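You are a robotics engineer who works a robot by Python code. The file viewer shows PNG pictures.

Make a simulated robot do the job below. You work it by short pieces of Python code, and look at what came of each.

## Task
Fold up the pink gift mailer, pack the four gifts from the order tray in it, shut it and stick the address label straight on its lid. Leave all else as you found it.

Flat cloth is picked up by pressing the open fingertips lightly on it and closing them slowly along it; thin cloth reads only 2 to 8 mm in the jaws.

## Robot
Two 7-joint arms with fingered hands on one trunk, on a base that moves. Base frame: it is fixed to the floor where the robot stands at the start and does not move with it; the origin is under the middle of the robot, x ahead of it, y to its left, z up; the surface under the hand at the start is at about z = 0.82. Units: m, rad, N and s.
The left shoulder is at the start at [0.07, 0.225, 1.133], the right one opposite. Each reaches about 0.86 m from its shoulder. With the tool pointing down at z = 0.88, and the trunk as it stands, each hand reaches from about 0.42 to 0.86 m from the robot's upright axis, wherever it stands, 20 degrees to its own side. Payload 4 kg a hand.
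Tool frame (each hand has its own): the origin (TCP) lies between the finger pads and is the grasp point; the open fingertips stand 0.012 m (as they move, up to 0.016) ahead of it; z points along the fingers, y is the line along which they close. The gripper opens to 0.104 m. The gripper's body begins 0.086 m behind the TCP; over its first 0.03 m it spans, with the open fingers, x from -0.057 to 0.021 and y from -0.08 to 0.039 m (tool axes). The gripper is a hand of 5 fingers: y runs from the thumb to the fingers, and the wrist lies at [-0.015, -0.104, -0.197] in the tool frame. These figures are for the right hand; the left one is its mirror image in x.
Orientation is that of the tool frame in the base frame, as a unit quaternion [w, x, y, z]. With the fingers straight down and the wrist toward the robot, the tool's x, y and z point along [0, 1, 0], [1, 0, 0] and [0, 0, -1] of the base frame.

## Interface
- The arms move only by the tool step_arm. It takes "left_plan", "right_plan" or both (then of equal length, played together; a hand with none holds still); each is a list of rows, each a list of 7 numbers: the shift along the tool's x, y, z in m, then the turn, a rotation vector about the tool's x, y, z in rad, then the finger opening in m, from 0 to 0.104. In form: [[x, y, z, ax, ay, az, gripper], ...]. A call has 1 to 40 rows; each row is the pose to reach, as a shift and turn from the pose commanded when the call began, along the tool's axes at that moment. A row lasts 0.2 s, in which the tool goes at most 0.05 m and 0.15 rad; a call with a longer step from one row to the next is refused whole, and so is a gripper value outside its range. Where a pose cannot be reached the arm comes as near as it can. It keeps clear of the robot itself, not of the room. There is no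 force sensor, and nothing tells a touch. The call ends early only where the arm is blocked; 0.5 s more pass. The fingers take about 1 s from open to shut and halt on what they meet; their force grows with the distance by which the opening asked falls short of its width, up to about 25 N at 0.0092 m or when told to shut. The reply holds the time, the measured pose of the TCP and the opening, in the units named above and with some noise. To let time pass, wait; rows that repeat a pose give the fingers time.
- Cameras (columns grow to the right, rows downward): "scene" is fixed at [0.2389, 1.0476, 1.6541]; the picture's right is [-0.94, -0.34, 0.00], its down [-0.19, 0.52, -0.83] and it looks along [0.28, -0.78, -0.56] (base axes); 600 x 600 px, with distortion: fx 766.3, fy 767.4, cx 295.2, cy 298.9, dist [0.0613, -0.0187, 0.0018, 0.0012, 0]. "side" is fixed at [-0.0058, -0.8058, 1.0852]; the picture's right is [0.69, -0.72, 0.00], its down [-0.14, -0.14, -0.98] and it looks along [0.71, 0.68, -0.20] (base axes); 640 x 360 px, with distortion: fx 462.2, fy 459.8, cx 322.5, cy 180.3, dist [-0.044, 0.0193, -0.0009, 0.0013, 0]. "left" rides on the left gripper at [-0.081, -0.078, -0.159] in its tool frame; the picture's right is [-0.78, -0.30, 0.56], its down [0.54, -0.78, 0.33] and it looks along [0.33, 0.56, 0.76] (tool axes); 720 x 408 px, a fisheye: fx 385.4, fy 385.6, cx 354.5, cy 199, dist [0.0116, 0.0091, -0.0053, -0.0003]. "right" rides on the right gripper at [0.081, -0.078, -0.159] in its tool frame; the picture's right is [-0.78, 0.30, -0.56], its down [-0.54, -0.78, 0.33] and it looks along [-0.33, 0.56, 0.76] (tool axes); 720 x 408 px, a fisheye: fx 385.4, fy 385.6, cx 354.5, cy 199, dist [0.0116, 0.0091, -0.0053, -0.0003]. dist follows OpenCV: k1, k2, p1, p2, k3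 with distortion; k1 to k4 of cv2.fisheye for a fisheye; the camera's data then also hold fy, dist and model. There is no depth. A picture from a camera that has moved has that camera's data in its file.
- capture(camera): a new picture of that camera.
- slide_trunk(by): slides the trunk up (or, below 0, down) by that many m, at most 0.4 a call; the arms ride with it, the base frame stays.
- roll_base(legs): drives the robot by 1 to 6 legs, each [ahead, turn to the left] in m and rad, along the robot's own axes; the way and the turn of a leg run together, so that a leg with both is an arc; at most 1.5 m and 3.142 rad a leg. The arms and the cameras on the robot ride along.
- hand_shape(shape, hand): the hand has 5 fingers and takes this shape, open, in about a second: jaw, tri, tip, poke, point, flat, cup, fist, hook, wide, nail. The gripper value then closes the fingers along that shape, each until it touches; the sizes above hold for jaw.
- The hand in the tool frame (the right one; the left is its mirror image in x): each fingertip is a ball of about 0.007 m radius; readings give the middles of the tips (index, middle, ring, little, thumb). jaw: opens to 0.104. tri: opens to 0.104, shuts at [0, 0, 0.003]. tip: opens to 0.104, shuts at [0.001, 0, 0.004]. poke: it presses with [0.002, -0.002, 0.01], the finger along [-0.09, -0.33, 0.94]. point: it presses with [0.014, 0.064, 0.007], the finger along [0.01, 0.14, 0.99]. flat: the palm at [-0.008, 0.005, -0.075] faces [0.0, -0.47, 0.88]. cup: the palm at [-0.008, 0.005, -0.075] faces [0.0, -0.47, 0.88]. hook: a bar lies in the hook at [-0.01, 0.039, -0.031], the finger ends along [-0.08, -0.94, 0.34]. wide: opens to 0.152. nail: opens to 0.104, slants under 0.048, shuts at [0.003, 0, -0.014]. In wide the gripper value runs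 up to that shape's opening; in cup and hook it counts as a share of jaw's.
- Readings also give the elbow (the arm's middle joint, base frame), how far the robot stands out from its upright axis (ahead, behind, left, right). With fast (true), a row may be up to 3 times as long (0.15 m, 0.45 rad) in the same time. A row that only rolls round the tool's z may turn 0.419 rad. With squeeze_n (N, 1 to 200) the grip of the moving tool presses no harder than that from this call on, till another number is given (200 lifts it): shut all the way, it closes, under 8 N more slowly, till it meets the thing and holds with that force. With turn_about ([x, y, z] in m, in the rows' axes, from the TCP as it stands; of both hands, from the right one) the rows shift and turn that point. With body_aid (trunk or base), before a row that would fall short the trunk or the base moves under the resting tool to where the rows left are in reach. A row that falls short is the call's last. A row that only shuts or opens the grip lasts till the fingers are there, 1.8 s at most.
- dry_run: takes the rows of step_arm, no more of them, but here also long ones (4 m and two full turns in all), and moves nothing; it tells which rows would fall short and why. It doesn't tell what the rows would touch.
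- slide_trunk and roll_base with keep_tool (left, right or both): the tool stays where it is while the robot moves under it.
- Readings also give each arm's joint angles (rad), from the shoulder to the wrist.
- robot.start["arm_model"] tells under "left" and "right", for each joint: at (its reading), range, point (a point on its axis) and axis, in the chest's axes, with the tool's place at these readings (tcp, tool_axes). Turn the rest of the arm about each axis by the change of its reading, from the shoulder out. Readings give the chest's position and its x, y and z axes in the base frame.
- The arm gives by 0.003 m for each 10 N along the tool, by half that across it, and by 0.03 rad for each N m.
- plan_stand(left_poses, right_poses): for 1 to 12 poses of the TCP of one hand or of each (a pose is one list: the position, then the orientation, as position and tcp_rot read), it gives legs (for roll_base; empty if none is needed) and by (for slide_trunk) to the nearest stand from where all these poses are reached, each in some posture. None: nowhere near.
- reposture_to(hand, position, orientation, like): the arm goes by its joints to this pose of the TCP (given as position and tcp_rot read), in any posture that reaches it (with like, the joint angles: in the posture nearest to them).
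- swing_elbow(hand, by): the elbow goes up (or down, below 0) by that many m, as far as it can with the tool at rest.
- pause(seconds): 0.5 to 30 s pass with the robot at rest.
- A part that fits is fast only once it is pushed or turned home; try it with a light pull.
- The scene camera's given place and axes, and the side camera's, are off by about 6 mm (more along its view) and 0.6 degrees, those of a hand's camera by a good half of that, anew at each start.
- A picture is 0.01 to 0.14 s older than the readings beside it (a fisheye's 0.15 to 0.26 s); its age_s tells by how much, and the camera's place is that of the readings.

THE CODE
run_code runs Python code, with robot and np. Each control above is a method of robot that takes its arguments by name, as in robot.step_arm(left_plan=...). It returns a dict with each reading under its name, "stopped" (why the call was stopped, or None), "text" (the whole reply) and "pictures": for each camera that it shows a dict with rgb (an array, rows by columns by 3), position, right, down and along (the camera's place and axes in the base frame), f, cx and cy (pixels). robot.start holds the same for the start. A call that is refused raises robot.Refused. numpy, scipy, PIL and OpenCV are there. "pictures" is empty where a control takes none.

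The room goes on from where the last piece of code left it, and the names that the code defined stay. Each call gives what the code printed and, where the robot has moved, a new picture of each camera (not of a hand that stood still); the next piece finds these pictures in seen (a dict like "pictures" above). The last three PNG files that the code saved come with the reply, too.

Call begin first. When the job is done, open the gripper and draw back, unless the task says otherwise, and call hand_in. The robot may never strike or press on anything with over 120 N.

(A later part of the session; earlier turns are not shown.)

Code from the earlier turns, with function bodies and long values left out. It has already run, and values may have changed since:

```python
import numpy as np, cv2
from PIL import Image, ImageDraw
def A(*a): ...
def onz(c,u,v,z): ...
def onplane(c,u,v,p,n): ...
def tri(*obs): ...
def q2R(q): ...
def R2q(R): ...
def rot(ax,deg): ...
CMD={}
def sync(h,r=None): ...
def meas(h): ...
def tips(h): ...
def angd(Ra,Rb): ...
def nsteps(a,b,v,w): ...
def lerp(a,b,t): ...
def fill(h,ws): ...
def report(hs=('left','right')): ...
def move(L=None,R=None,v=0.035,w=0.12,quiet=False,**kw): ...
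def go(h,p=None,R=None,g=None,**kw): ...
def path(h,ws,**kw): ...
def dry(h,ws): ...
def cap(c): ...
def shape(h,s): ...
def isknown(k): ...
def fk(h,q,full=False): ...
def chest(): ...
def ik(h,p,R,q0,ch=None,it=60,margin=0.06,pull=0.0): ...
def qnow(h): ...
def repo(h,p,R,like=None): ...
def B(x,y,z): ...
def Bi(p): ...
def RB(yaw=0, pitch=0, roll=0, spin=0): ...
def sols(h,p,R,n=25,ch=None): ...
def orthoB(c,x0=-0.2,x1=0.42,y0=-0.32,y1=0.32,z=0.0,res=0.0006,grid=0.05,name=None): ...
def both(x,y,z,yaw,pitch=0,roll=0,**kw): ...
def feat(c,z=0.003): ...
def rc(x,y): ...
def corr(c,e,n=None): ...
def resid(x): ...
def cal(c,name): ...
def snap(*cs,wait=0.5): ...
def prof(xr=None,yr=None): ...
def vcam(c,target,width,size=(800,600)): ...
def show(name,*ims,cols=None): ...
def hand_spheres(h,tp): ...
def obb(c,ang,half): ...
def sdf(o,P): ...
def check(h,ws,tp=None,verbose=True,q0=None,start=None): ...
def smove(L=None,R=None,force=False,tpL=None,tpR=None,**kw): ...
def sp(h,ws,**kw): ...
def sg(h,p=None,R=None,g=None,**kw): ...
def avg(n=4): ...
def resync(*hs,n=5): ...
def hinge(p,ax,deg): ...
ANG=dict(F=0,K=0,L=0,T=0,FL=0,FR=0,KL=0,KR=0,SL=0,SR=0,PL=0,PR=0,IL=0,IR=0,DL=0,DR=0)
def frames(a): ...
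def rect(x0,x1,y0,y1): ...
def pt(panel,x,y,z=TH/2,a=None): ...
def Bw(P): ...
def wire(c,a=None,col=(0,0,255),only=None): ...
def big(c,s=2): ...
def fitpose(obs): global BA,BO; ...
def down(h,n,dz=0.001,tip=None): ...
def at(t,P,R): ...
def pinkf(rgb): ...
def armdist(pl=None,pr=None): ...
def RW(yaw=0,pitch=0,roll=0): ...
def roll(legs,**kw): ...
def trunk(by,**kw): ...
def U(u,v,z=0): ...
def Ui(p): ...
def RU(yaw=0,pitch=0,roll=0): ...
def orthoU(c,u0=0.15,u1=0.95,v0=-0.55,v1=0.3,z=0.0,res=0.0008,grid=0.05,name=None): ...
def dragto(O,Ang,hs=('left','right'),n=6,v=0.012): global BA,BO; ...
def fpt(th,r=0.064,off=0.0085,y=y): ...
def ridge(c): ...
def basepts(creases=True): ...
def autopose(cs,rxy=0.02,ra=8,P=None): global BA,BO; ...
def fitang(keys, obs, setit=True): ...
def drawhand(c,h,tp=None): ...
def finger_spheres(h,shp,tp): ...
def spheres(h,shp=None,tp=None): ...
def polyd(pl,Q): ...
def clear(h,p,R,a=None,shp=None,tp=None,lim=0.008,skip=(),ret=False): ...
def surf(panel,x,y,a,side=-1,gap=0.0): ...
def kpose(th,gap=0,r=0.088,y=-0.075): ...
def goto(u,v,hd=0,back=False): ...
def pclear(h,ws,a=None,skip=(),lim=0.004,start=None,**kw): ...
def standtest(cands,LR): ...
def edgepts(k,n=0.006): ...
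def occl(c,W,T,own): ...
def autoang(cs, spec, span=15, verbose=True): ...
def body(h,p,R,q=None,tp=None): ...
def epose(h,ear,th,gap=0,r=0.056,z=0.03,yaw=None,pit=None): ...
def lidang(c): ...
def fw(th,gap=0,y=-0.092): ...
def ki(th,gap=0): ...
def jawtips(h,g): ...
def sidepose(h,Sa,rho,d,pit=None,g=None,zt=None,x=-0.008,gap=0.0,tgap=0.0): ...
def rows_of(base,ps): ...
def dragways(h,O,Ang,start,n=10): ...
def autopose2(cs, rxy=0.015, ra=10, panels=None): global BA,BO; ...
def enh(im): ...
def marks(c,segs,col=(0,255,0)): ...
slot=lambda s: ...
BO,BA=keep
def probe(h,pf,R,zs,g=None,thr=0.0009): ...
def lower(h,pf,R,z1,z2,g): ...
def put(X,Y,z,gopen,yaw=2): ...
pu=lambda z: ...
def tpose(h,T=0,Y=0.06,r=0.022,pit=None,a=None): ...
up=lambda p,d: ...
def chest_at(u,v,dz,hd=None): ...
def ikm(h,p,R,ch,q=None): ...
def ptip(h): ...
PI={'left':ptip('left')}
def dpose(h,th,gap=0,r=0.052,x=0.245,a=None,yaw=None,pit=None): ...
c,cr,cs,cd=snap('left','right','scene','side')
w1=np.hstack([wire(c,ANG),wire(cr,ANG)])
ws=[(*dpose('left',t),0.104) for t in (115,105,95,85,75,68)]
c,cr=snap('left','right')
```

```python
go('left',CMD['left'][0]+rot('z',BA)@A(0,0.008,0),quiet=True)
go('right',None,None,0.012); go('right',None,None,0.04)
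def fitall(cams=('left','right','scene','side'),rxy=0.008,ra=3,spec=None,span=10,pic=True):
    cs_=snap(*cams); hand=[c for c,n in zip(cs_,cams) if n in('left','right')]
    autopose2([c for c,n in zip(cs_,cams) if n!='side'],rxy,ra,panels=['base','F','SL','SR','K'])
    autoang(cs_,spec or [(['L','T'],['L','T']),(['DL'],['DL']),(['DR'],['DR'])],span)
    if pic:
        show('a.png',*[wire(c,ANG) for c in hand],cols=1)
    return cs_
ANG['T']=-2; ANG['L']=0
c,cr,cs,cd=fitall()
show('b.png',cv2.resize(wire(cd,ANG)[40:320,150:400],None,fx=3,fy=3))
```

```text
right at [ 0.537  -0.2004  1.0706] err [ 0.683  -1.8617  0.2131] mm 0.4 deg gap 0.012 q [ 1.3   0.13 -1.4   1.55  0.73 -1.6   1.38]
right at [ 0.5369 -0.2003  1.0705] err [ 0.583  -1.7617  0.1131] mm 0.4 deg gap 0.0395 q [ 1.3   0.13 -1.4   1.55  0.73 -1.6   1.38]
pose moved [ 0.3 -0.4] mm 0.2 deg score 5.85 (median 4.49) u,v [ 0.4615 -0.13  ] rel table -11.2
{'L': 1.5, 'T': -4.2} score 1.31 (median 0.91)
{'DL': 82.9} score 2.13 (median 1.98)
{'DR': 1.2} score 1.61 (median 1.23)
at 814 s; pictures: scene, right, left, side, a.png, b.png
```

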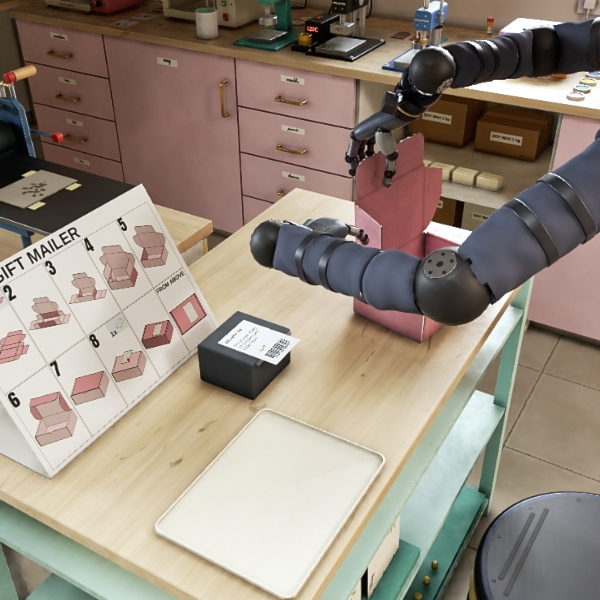

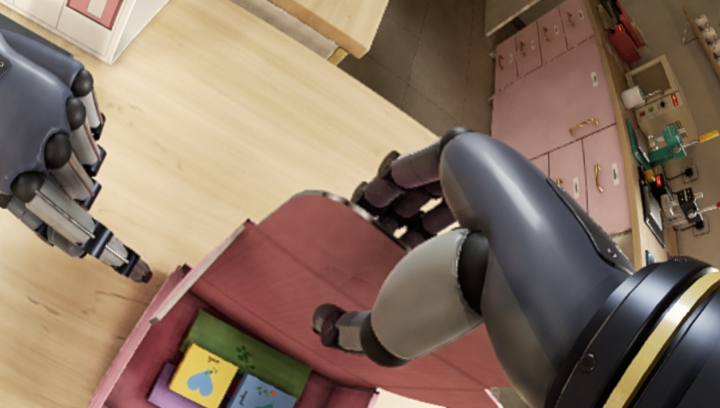

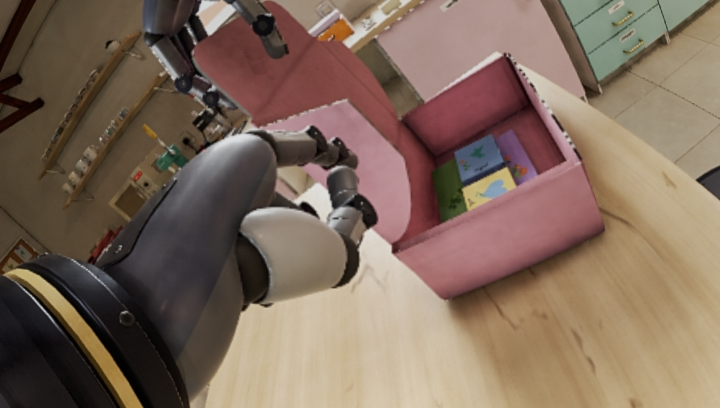

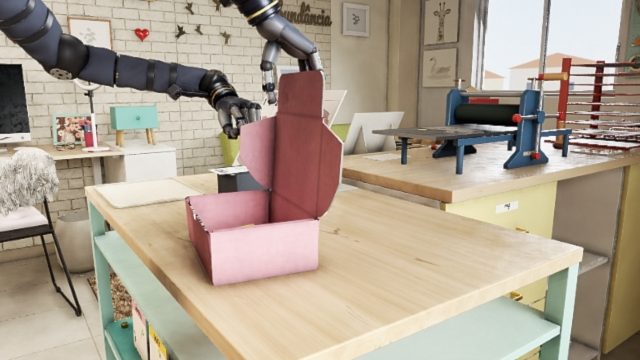

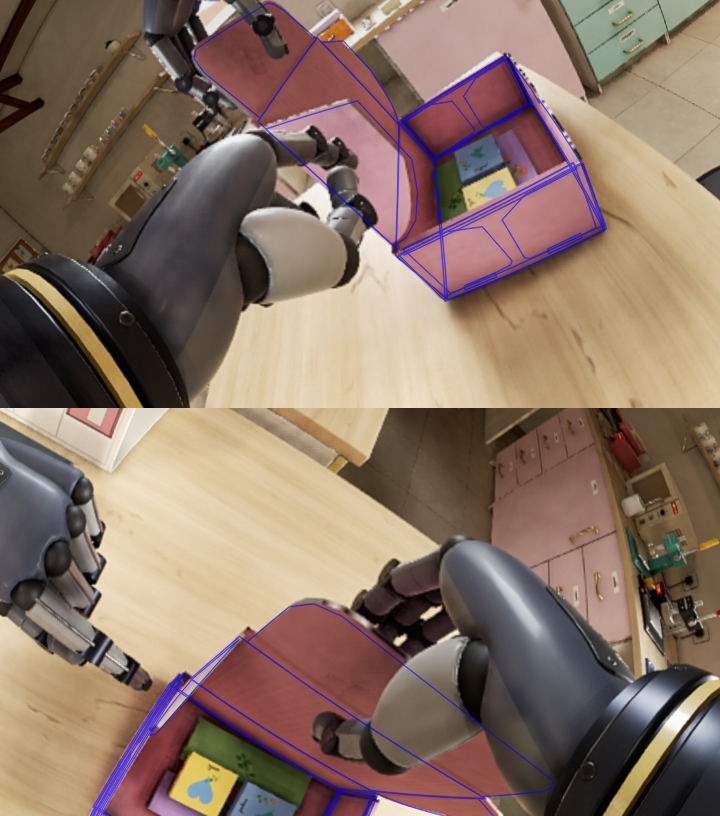

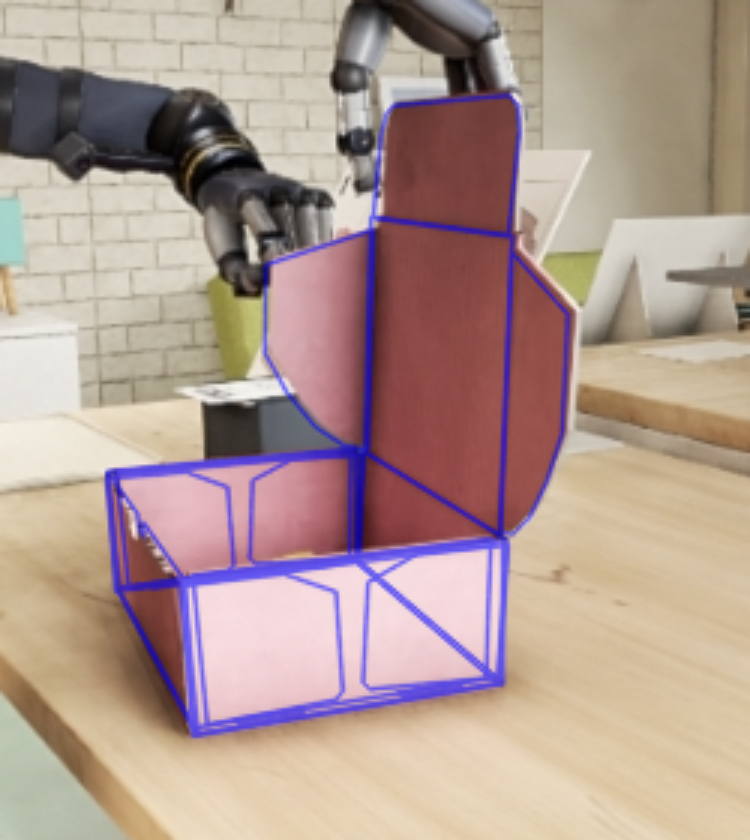

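```python
go('right',None,None,0.012); go('right',None,None,0.0)
ws=[(*dpose('left',t),0.104) for t in (80,90,100,110,120,126)]
sp('left',ws,v=0.01,w=0.07)
ANG['DL']=126
c,cr=fitall(('left','right'),spec=[(['L','T'],['L','T','DR']),(['DL'],['DL'])])
print(Bi(tips('left')[0]),Bi(surf('DL',0.245,0.1584,ANG)))
```

```text
right at [ 0.5366 -0.2006  1.0699] err [ 0.283  -2.0617 -0.4869] mm 0.3 deg gap 0.0106 q [ 1.3   0.13 -1.4   1.55  0.73 -1.6   1.38]
right at [ 0.5372 -0.2003  1.0701] err [ 0.883  -1.7617 -0.2869] mm 0.4 deg gap 0.0055 q [ 1.3   0.13 -1.4   1.55  0.72 -1.6   1.38]
left at [ 0.5103 -0.0953  0.9615] err [-1.1108  0.4139  0.304 ] mm 0.4 deg gap 0.096 q [ 0.55  0.84 -0.82  1.49  2.15 -0.9  -1.46]
pose moved [ 0.8 -0.6] mm 0.3 deg score 3.32 (median 2.20) u,v [ 0.4621 -0.1307] rel table -11.0
{'L': 1.9, 'T': -4.9} score 1.21 (median 0.78)
{'DL': 126.9} score 2.09 (median 1.89)
[0.036  0.084  0.1715] [0.0391 0.082  0.1716]
at 820 s; pictures: scene, right, left, side, a.png
```

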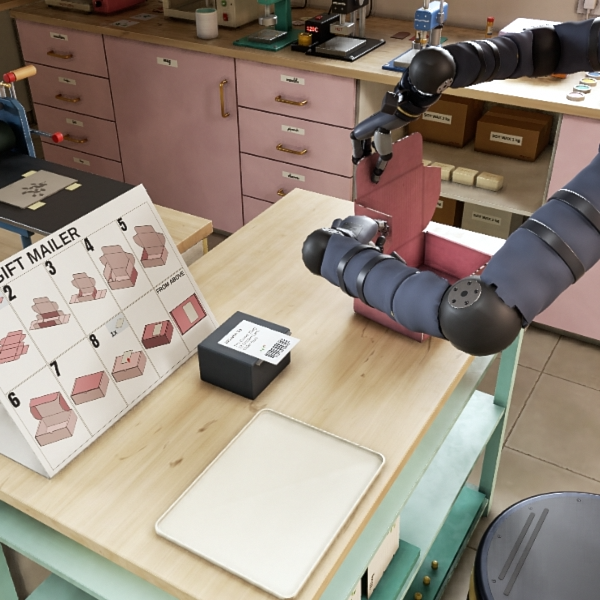

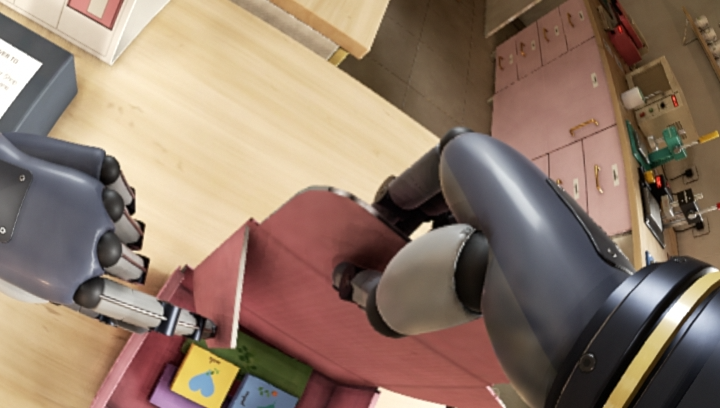

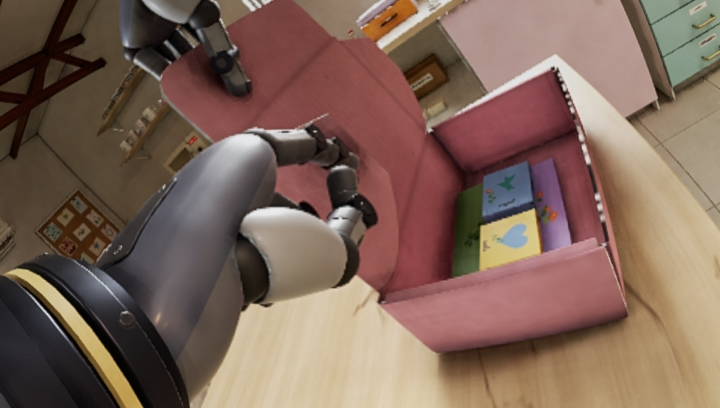

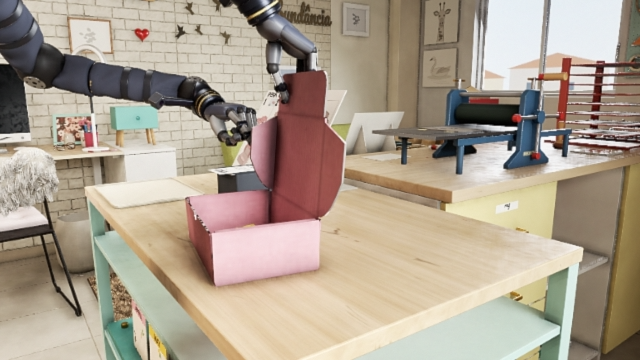

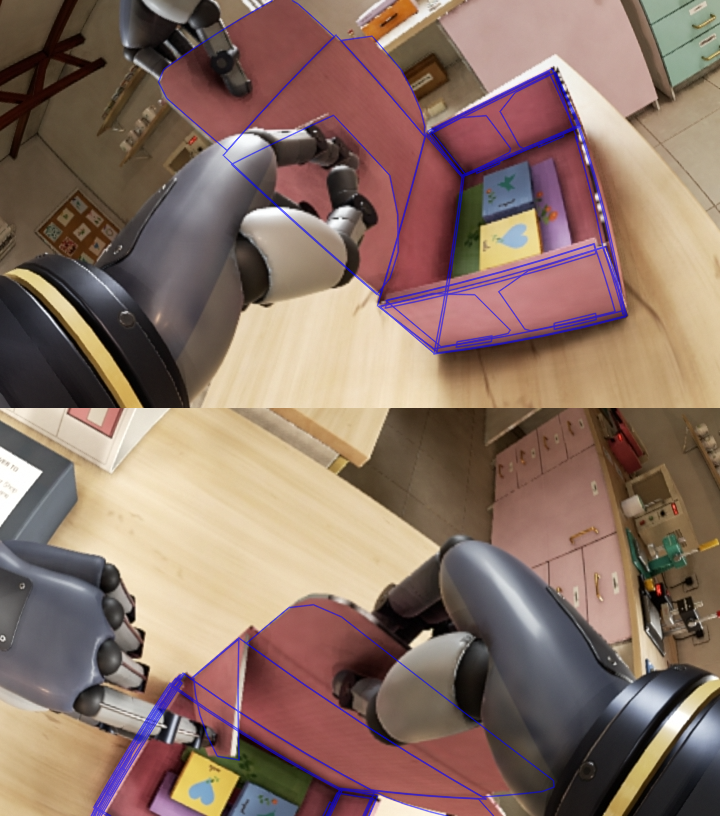

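```python
Image.fromarray(cv2.resize(cr['rgb'][190:380,150:330],None,fx=5,fy=5,interpolation=cv2.INTER_CUBIC)).save('a.png')
def flapdir(c,p1,p2,s=1):
    z1=Bw(pt('DL',0.292,0.1064,0.0015,ANG))[2]; z2=Bw(pt('DL',0.269,0.172,0.0015,ANG))[2]
    a=Bi(onz(c,*p1,z1)); b=Bi(onz(c,*p2,z2)); d=b-a
    print(a,b,'len',np.linalg.norm(d[:2]),'angle',np.degrees(np.arctan2(-d[0],s*d[1])))
flapdir(cr,(248,225),(234,346))
print(pt('DL',0.292,0.1064,0.0015,ANG),pt('DL',0.269,0.172,0.0015,ANG))
```

```text
[0.0945 0.1025 0.2167] [0.0365 0.0698 0.1958] len 0.06655888883805659 angle 119.45439450467673
[0.0876 0.1064 0.2167] [0.0343 0.067  0.1958]
at 820 s; pictures: a.png
```

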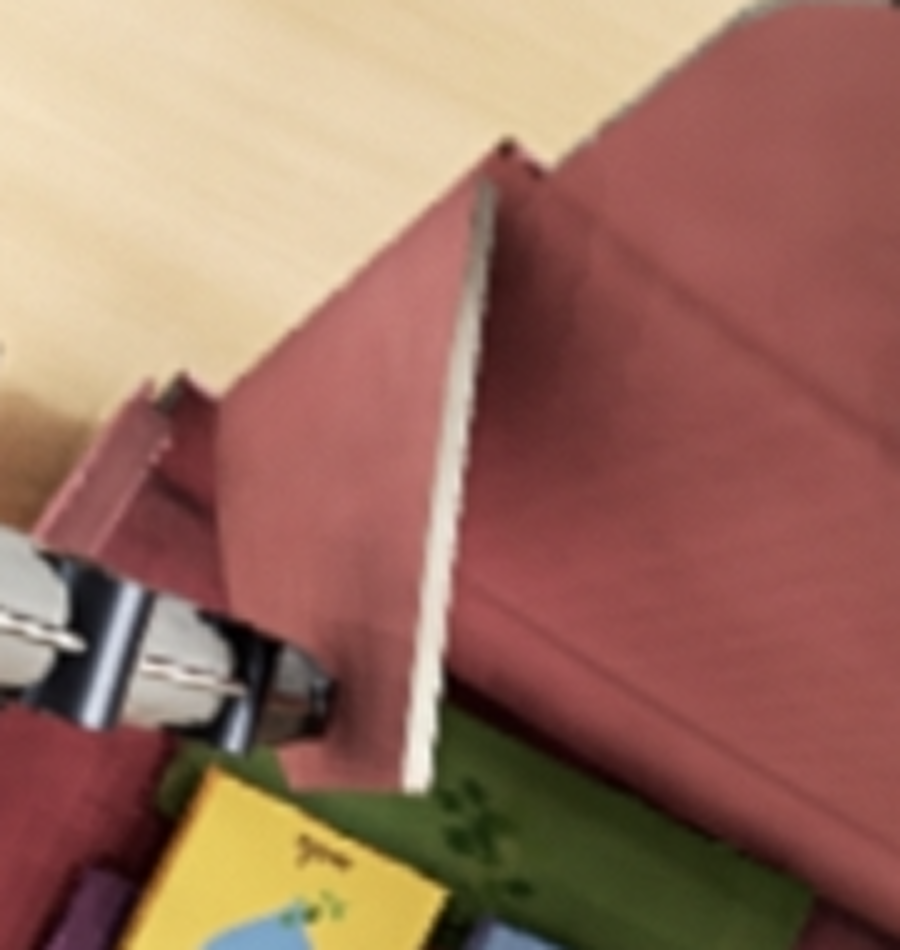

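```python
ANG['L']=-0.3; ANG['T']=-1.5
ws=[(*dpose('left',t),0.104) for t in (128,133)]
sp('left',ws,v=0.008,w=0.07)
c,cr=snap('left','right')
Image.fromarray(cv2.resize(cr['rgb'][190:380,150:330],None,fx=5,fy=5,interpolation=cv2.INTER_CUBIC)).save('a.png')
```

```text
left at [ 0.5142 -0.1036  0.9609] err [ 0.6785 -0.0122 -0.7222] mm 0.2 deg gap 0.0001 q [ 0.55  0.84 -0.84  1.51  2.17 -0.85 -1.45]
at 821 s; pictures: scene, left, side, a.png
```

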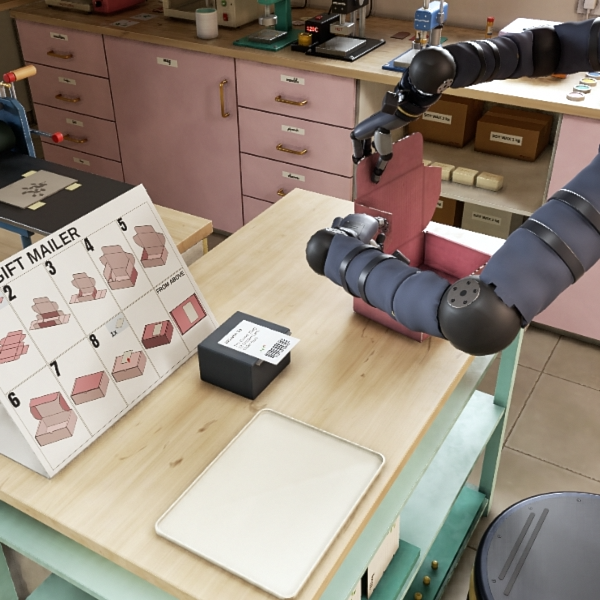

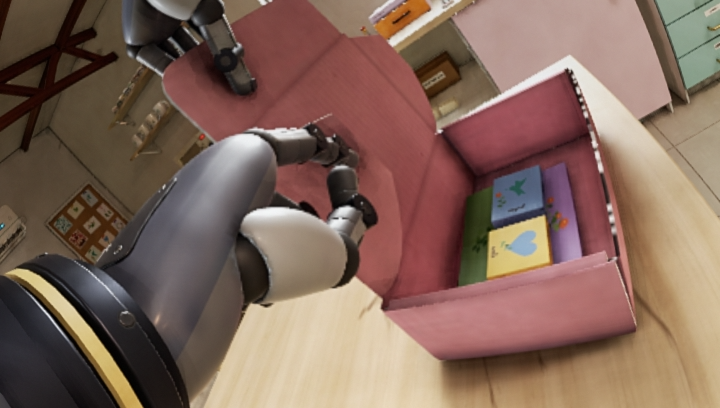

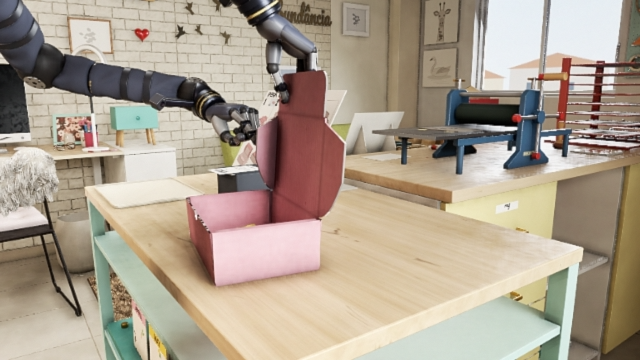

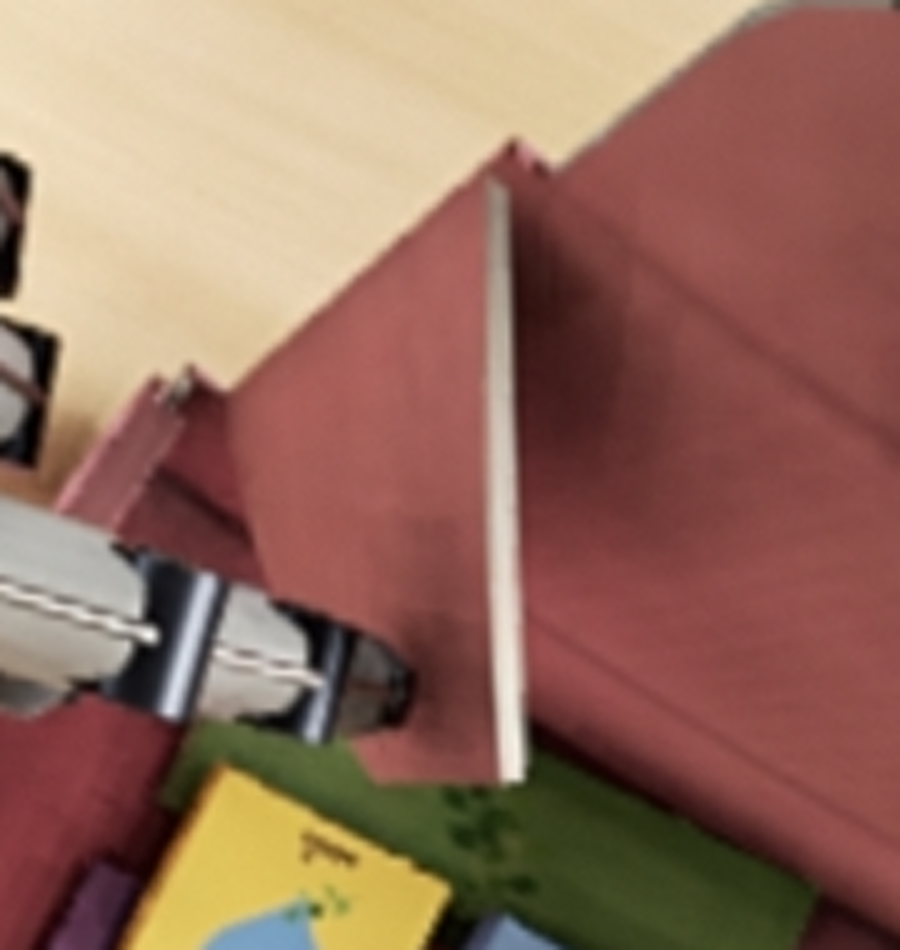

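```python
flapdir(cr,(249,227),(252.3,345))
ws=[(*dpose('left',t),0.104) for t in (120,110,100,90,80,72)]
sp('left',ws,v=0.01,w=0.08)
c,cr=snap('left','right')
Image.fromarray(cv2.resize(cr['rgb'][190:380,110:290],None,fx=5,fy=5,interpolation=cv2.INTER_CUBIC)).save('a.png')
```

```text
[0.0943 0.1012 0.2164] [0.0427 0.0609 0.1976] len 0.06551776148417603 angle 128.01073322295153
left at [ 0.5432 -0.0538  0.9689] err [0.356  1.0094 2.8355] mm 0.2 deg gap 0.096 q [ 0.73  0.78 -0.86  1.21  2.17 -1.26 -1.59]
at 824 s; pictures: scene, left, side, a.png
```

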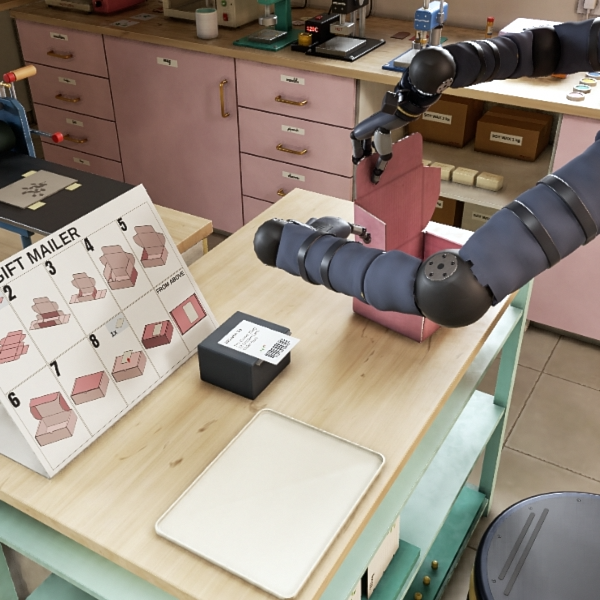

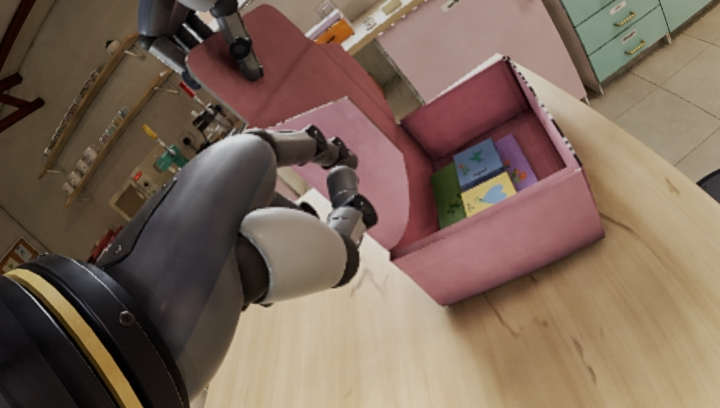

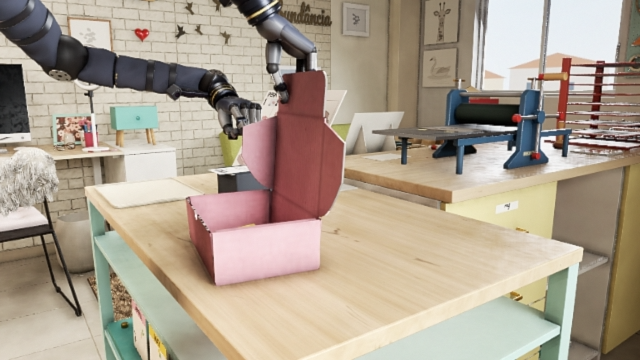

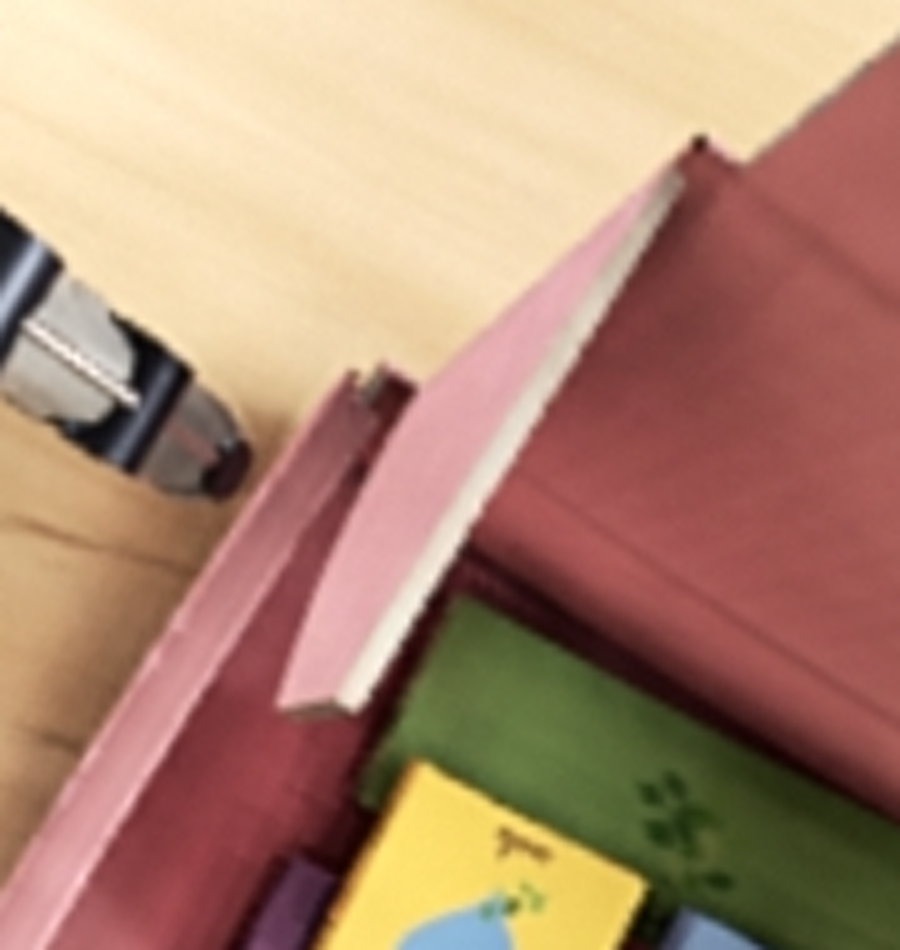

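```python
flapdir(cr,(245,225.3),(179.2,330.6))
go('right',None,None,0.012); go('right',None,None,0.045)
ANG['DL']=89
p=CMD['left'][0]+rot('z',BA)@A(0,0.03,0.02)
sg('left',p,CMD['left'][1],0.104)
wr=[(CMD['right'][0]+A(0,0,0.085),CMD['right'][1],0.05)]
sp('right',wr,v=0.02)
c,cr,cs,cd=fitall(spec=[(['K','L'],['L','T','K']),(['DL'],['DL'])],span=6)
```

```text
[0.0936 0.104  0.2164] [0.0273 0.1013 0.1976] len 0.06637828740343245 angle 92.34337523379355
right at [ 0.537  -0.2004  1.0702] err [ 0.683  -1.8617 -0.1869] mm 0.3 deg gap 0.0117 q [ 1.3   0.13 -1.4   1.55  0.73 -1.6   1.38]
right at [ 0.537  -0.2003  1.0703] err [ 0.683  -1.7617 -0.0869] mm 0.3 deg gap 0.0451 q [ 1.3   0.13 -1.4   1.55  0.73 -1.6   1.38]
left at [ 0.5543 -0.0266  0.9871] err [0.4338 0.3076 1.0355] mm 0.3 deg gap 0.096 q [ 0.75  0.82 -0.83  1.18  2.19 -1.33 -1.59]
right at [ 0.5367 -0.1987  1.1559] err [ 0.383  -0.1617  0.5131] mm 0.1 deg gap 0.0491 q [ 1.43  0.11 -1.3   1.56  0.85 -1.72  1.34]
pose moved [0.3 0.2] mm -0.2 deg score 6.13 (median 4.70) u,v [ 0.4625 -0.1306] rel table -11.2
{'K': 93.2, 'L': -10.4} score 1.57 (median 1.17)
{'DL': 95.8} score 1.91 (median 1.84)
at 829 s; pictures: scene, right, left, side, a.png
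```

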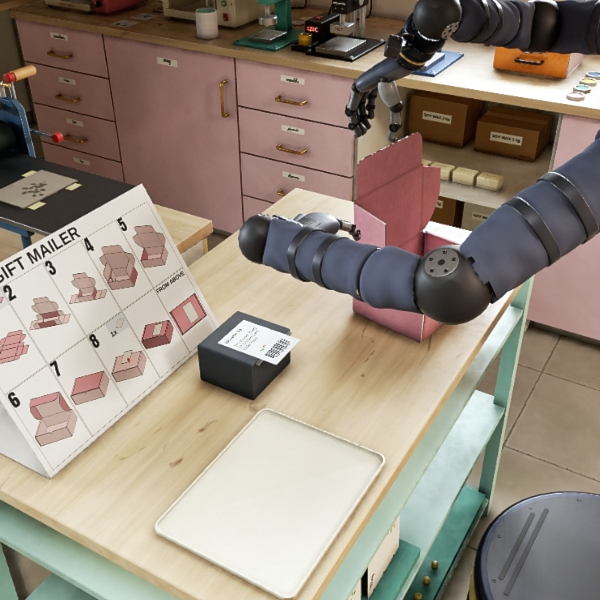

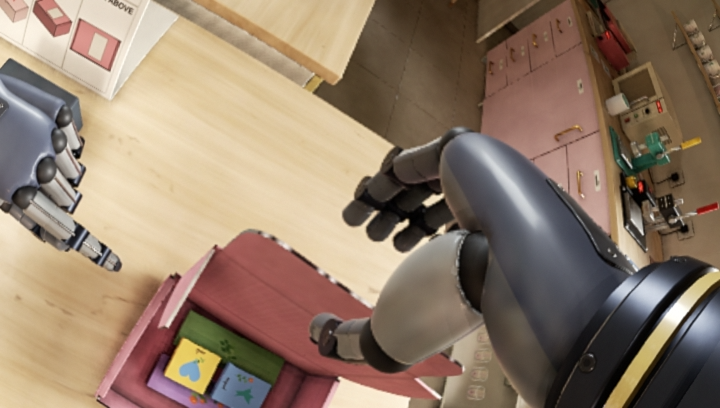

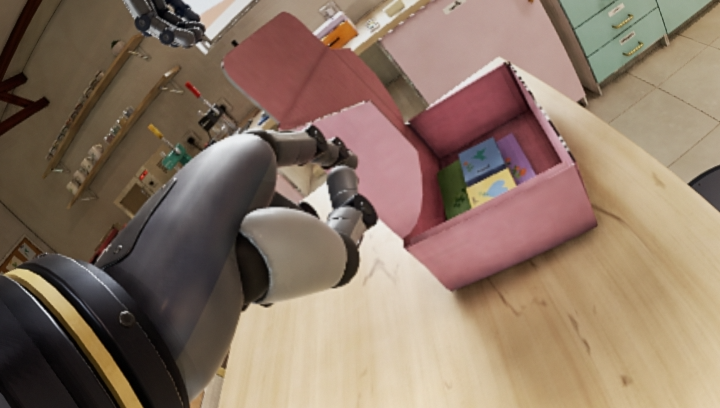

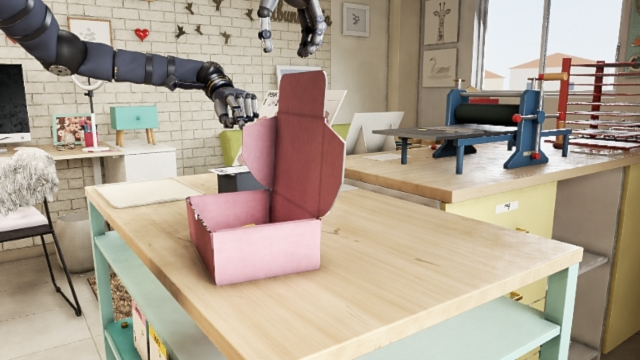

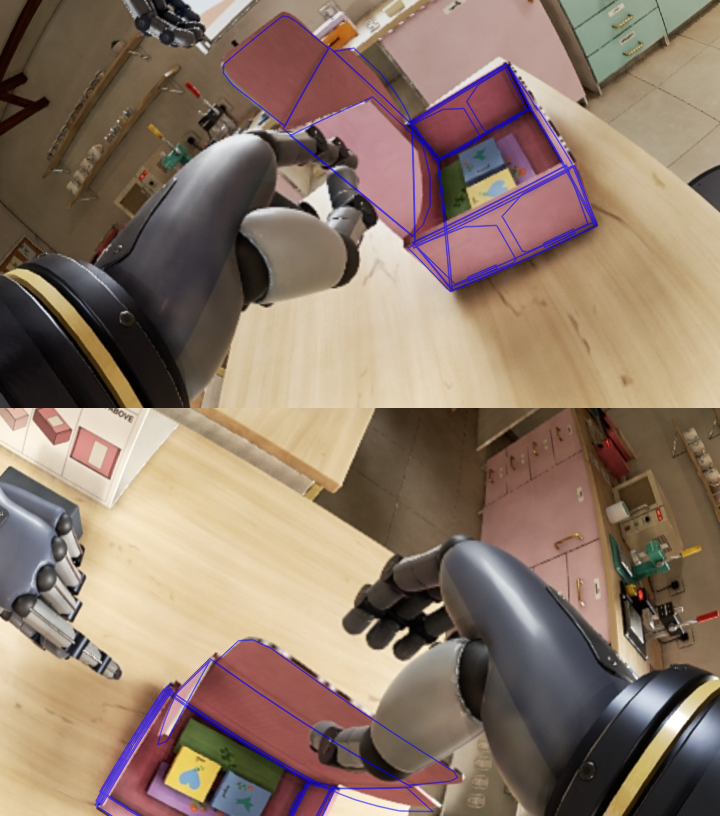

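```python
ANG.update(K=86,L=0,T=-1.5,DL=92,DR=0)
sp('right',[(B(0.06,-0.15,0.335),RB(15,8),0.05),(B(0.03,-0.30,0.30),RB(50,20),0.104)])
shape('right','point')
sp('left',[(B(0.03,0.24,0.30),RB(-50,20),0.104)])
shape('left','jaw')
PI['right']=ptip('right'); print(PI)
Ls=tpose('left',0,-0.055)
for th in (0,45,90,135):
    p,R=dpose('right',th)
    print(th,clear('right',p,R,{**ANG,'DR':th}),'armdist',armdist(Ls,(p,R)), np.round(ikm('right',p,R,None)[1:],3))
print(np.round(ikm('left',*Ls,None)[1:],3),np.round(ikm('left',Ls[0]+A(0,0,0.085),Ls[1],None)[1:],3))
```

```text
right at [ 0.3487 -0.504   1.1219] err [ 1.6867 -0.8803  0.9   ] mm 0.2 deg gap 0.0993 q [ 1.04  1.65 -1.29  2.23  1.72 -0.37 -0.32]
left at [ 0.5475 -0.0015  1.1232] err [-0.0192  0.2243  2.2   ] mm 0.5 deg gap 0.096 q [ 0.78  1.24 -0.8   1.84  1.96 -0.81 -0.76]
{'left': array([-0.0131,  0.0636,  0.0004]), 'right': array([0.0136, 0.0613, 0.001 ])}
0 [(-1.7, 'DR', 'f0dip')] armdist (0.116, 'tip0', 'tip_f0dip') [0.    0.775]
45 [(-0.5, 'DR', 'tip0')] armdist (0.109, 'tip4', 'tip_f0dip') [0.    0.746]
90 [(-0.6, 'DR', 'tip0')] armdist (0.078, 'tip4', 'tip_f0dip') [0.    0.735]
135 [(-0.5, 'DR', 'tip0')] armdist (0.051, 'tip4', 'f0pip') [0.   0.64]
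[0.    0.438] [0.    0.398]
at 838 s; pictures: scene, right, left, side
```

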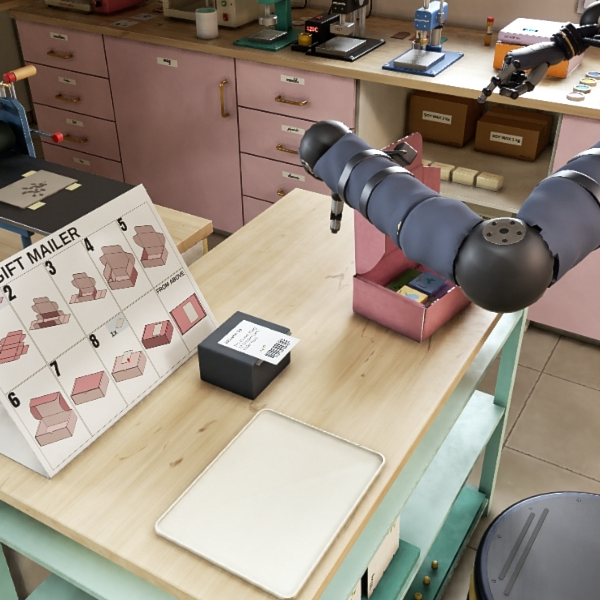

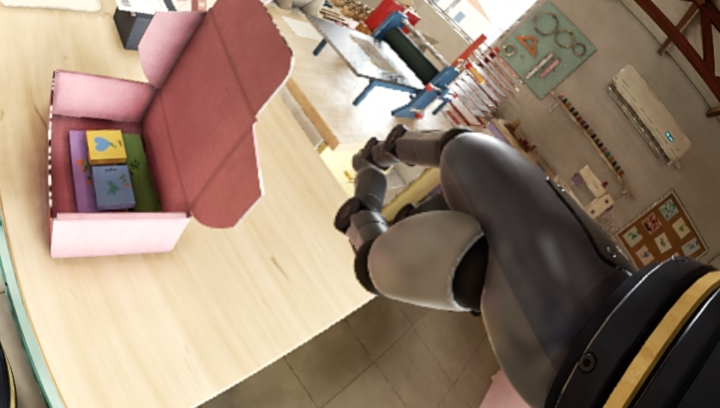

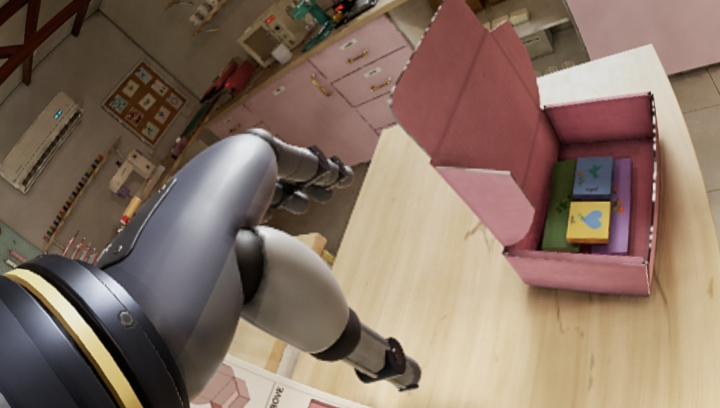

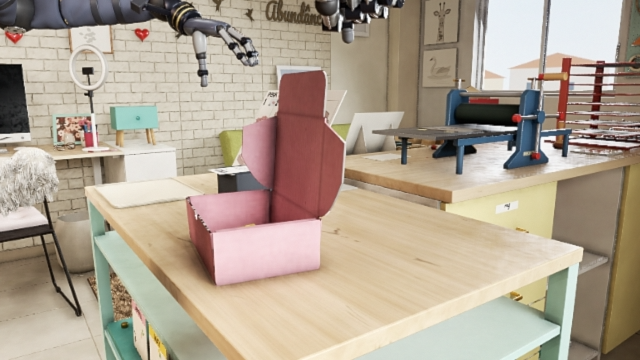

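```python
c,cr=snap('left','right')
autopose2([c,cr],0.004,1.5,panels=['base','F','SL','SR','K'])
z=lambda im,x0,y0,w,h,s:cv2.resize(im[y0:y0+h,x0:x0+w],None,fx=s,fy=s,interpolation=cv2.INTER_CUBIC)
Image.fromarray(z(c['rgb'],380,0,300,310,4)).save('a.png')
Image.fromarray(z(cr['rgb'],30,0,300,270,4)).save('b.png')
show('c.png',z(wire(c,ANG),380,0,300,310,2.5),z(wire(cr,ANG),30,0,300,310,2.5))
```

```text
pose moved [ 2.2 -1.8] mm -0.0 deg score 4.54 (median 4.07) u,v [ 0.4643 -0.1328] rel table -11.2
at 838 s; pictures: scene, side, a.png, b.png, c.png
```

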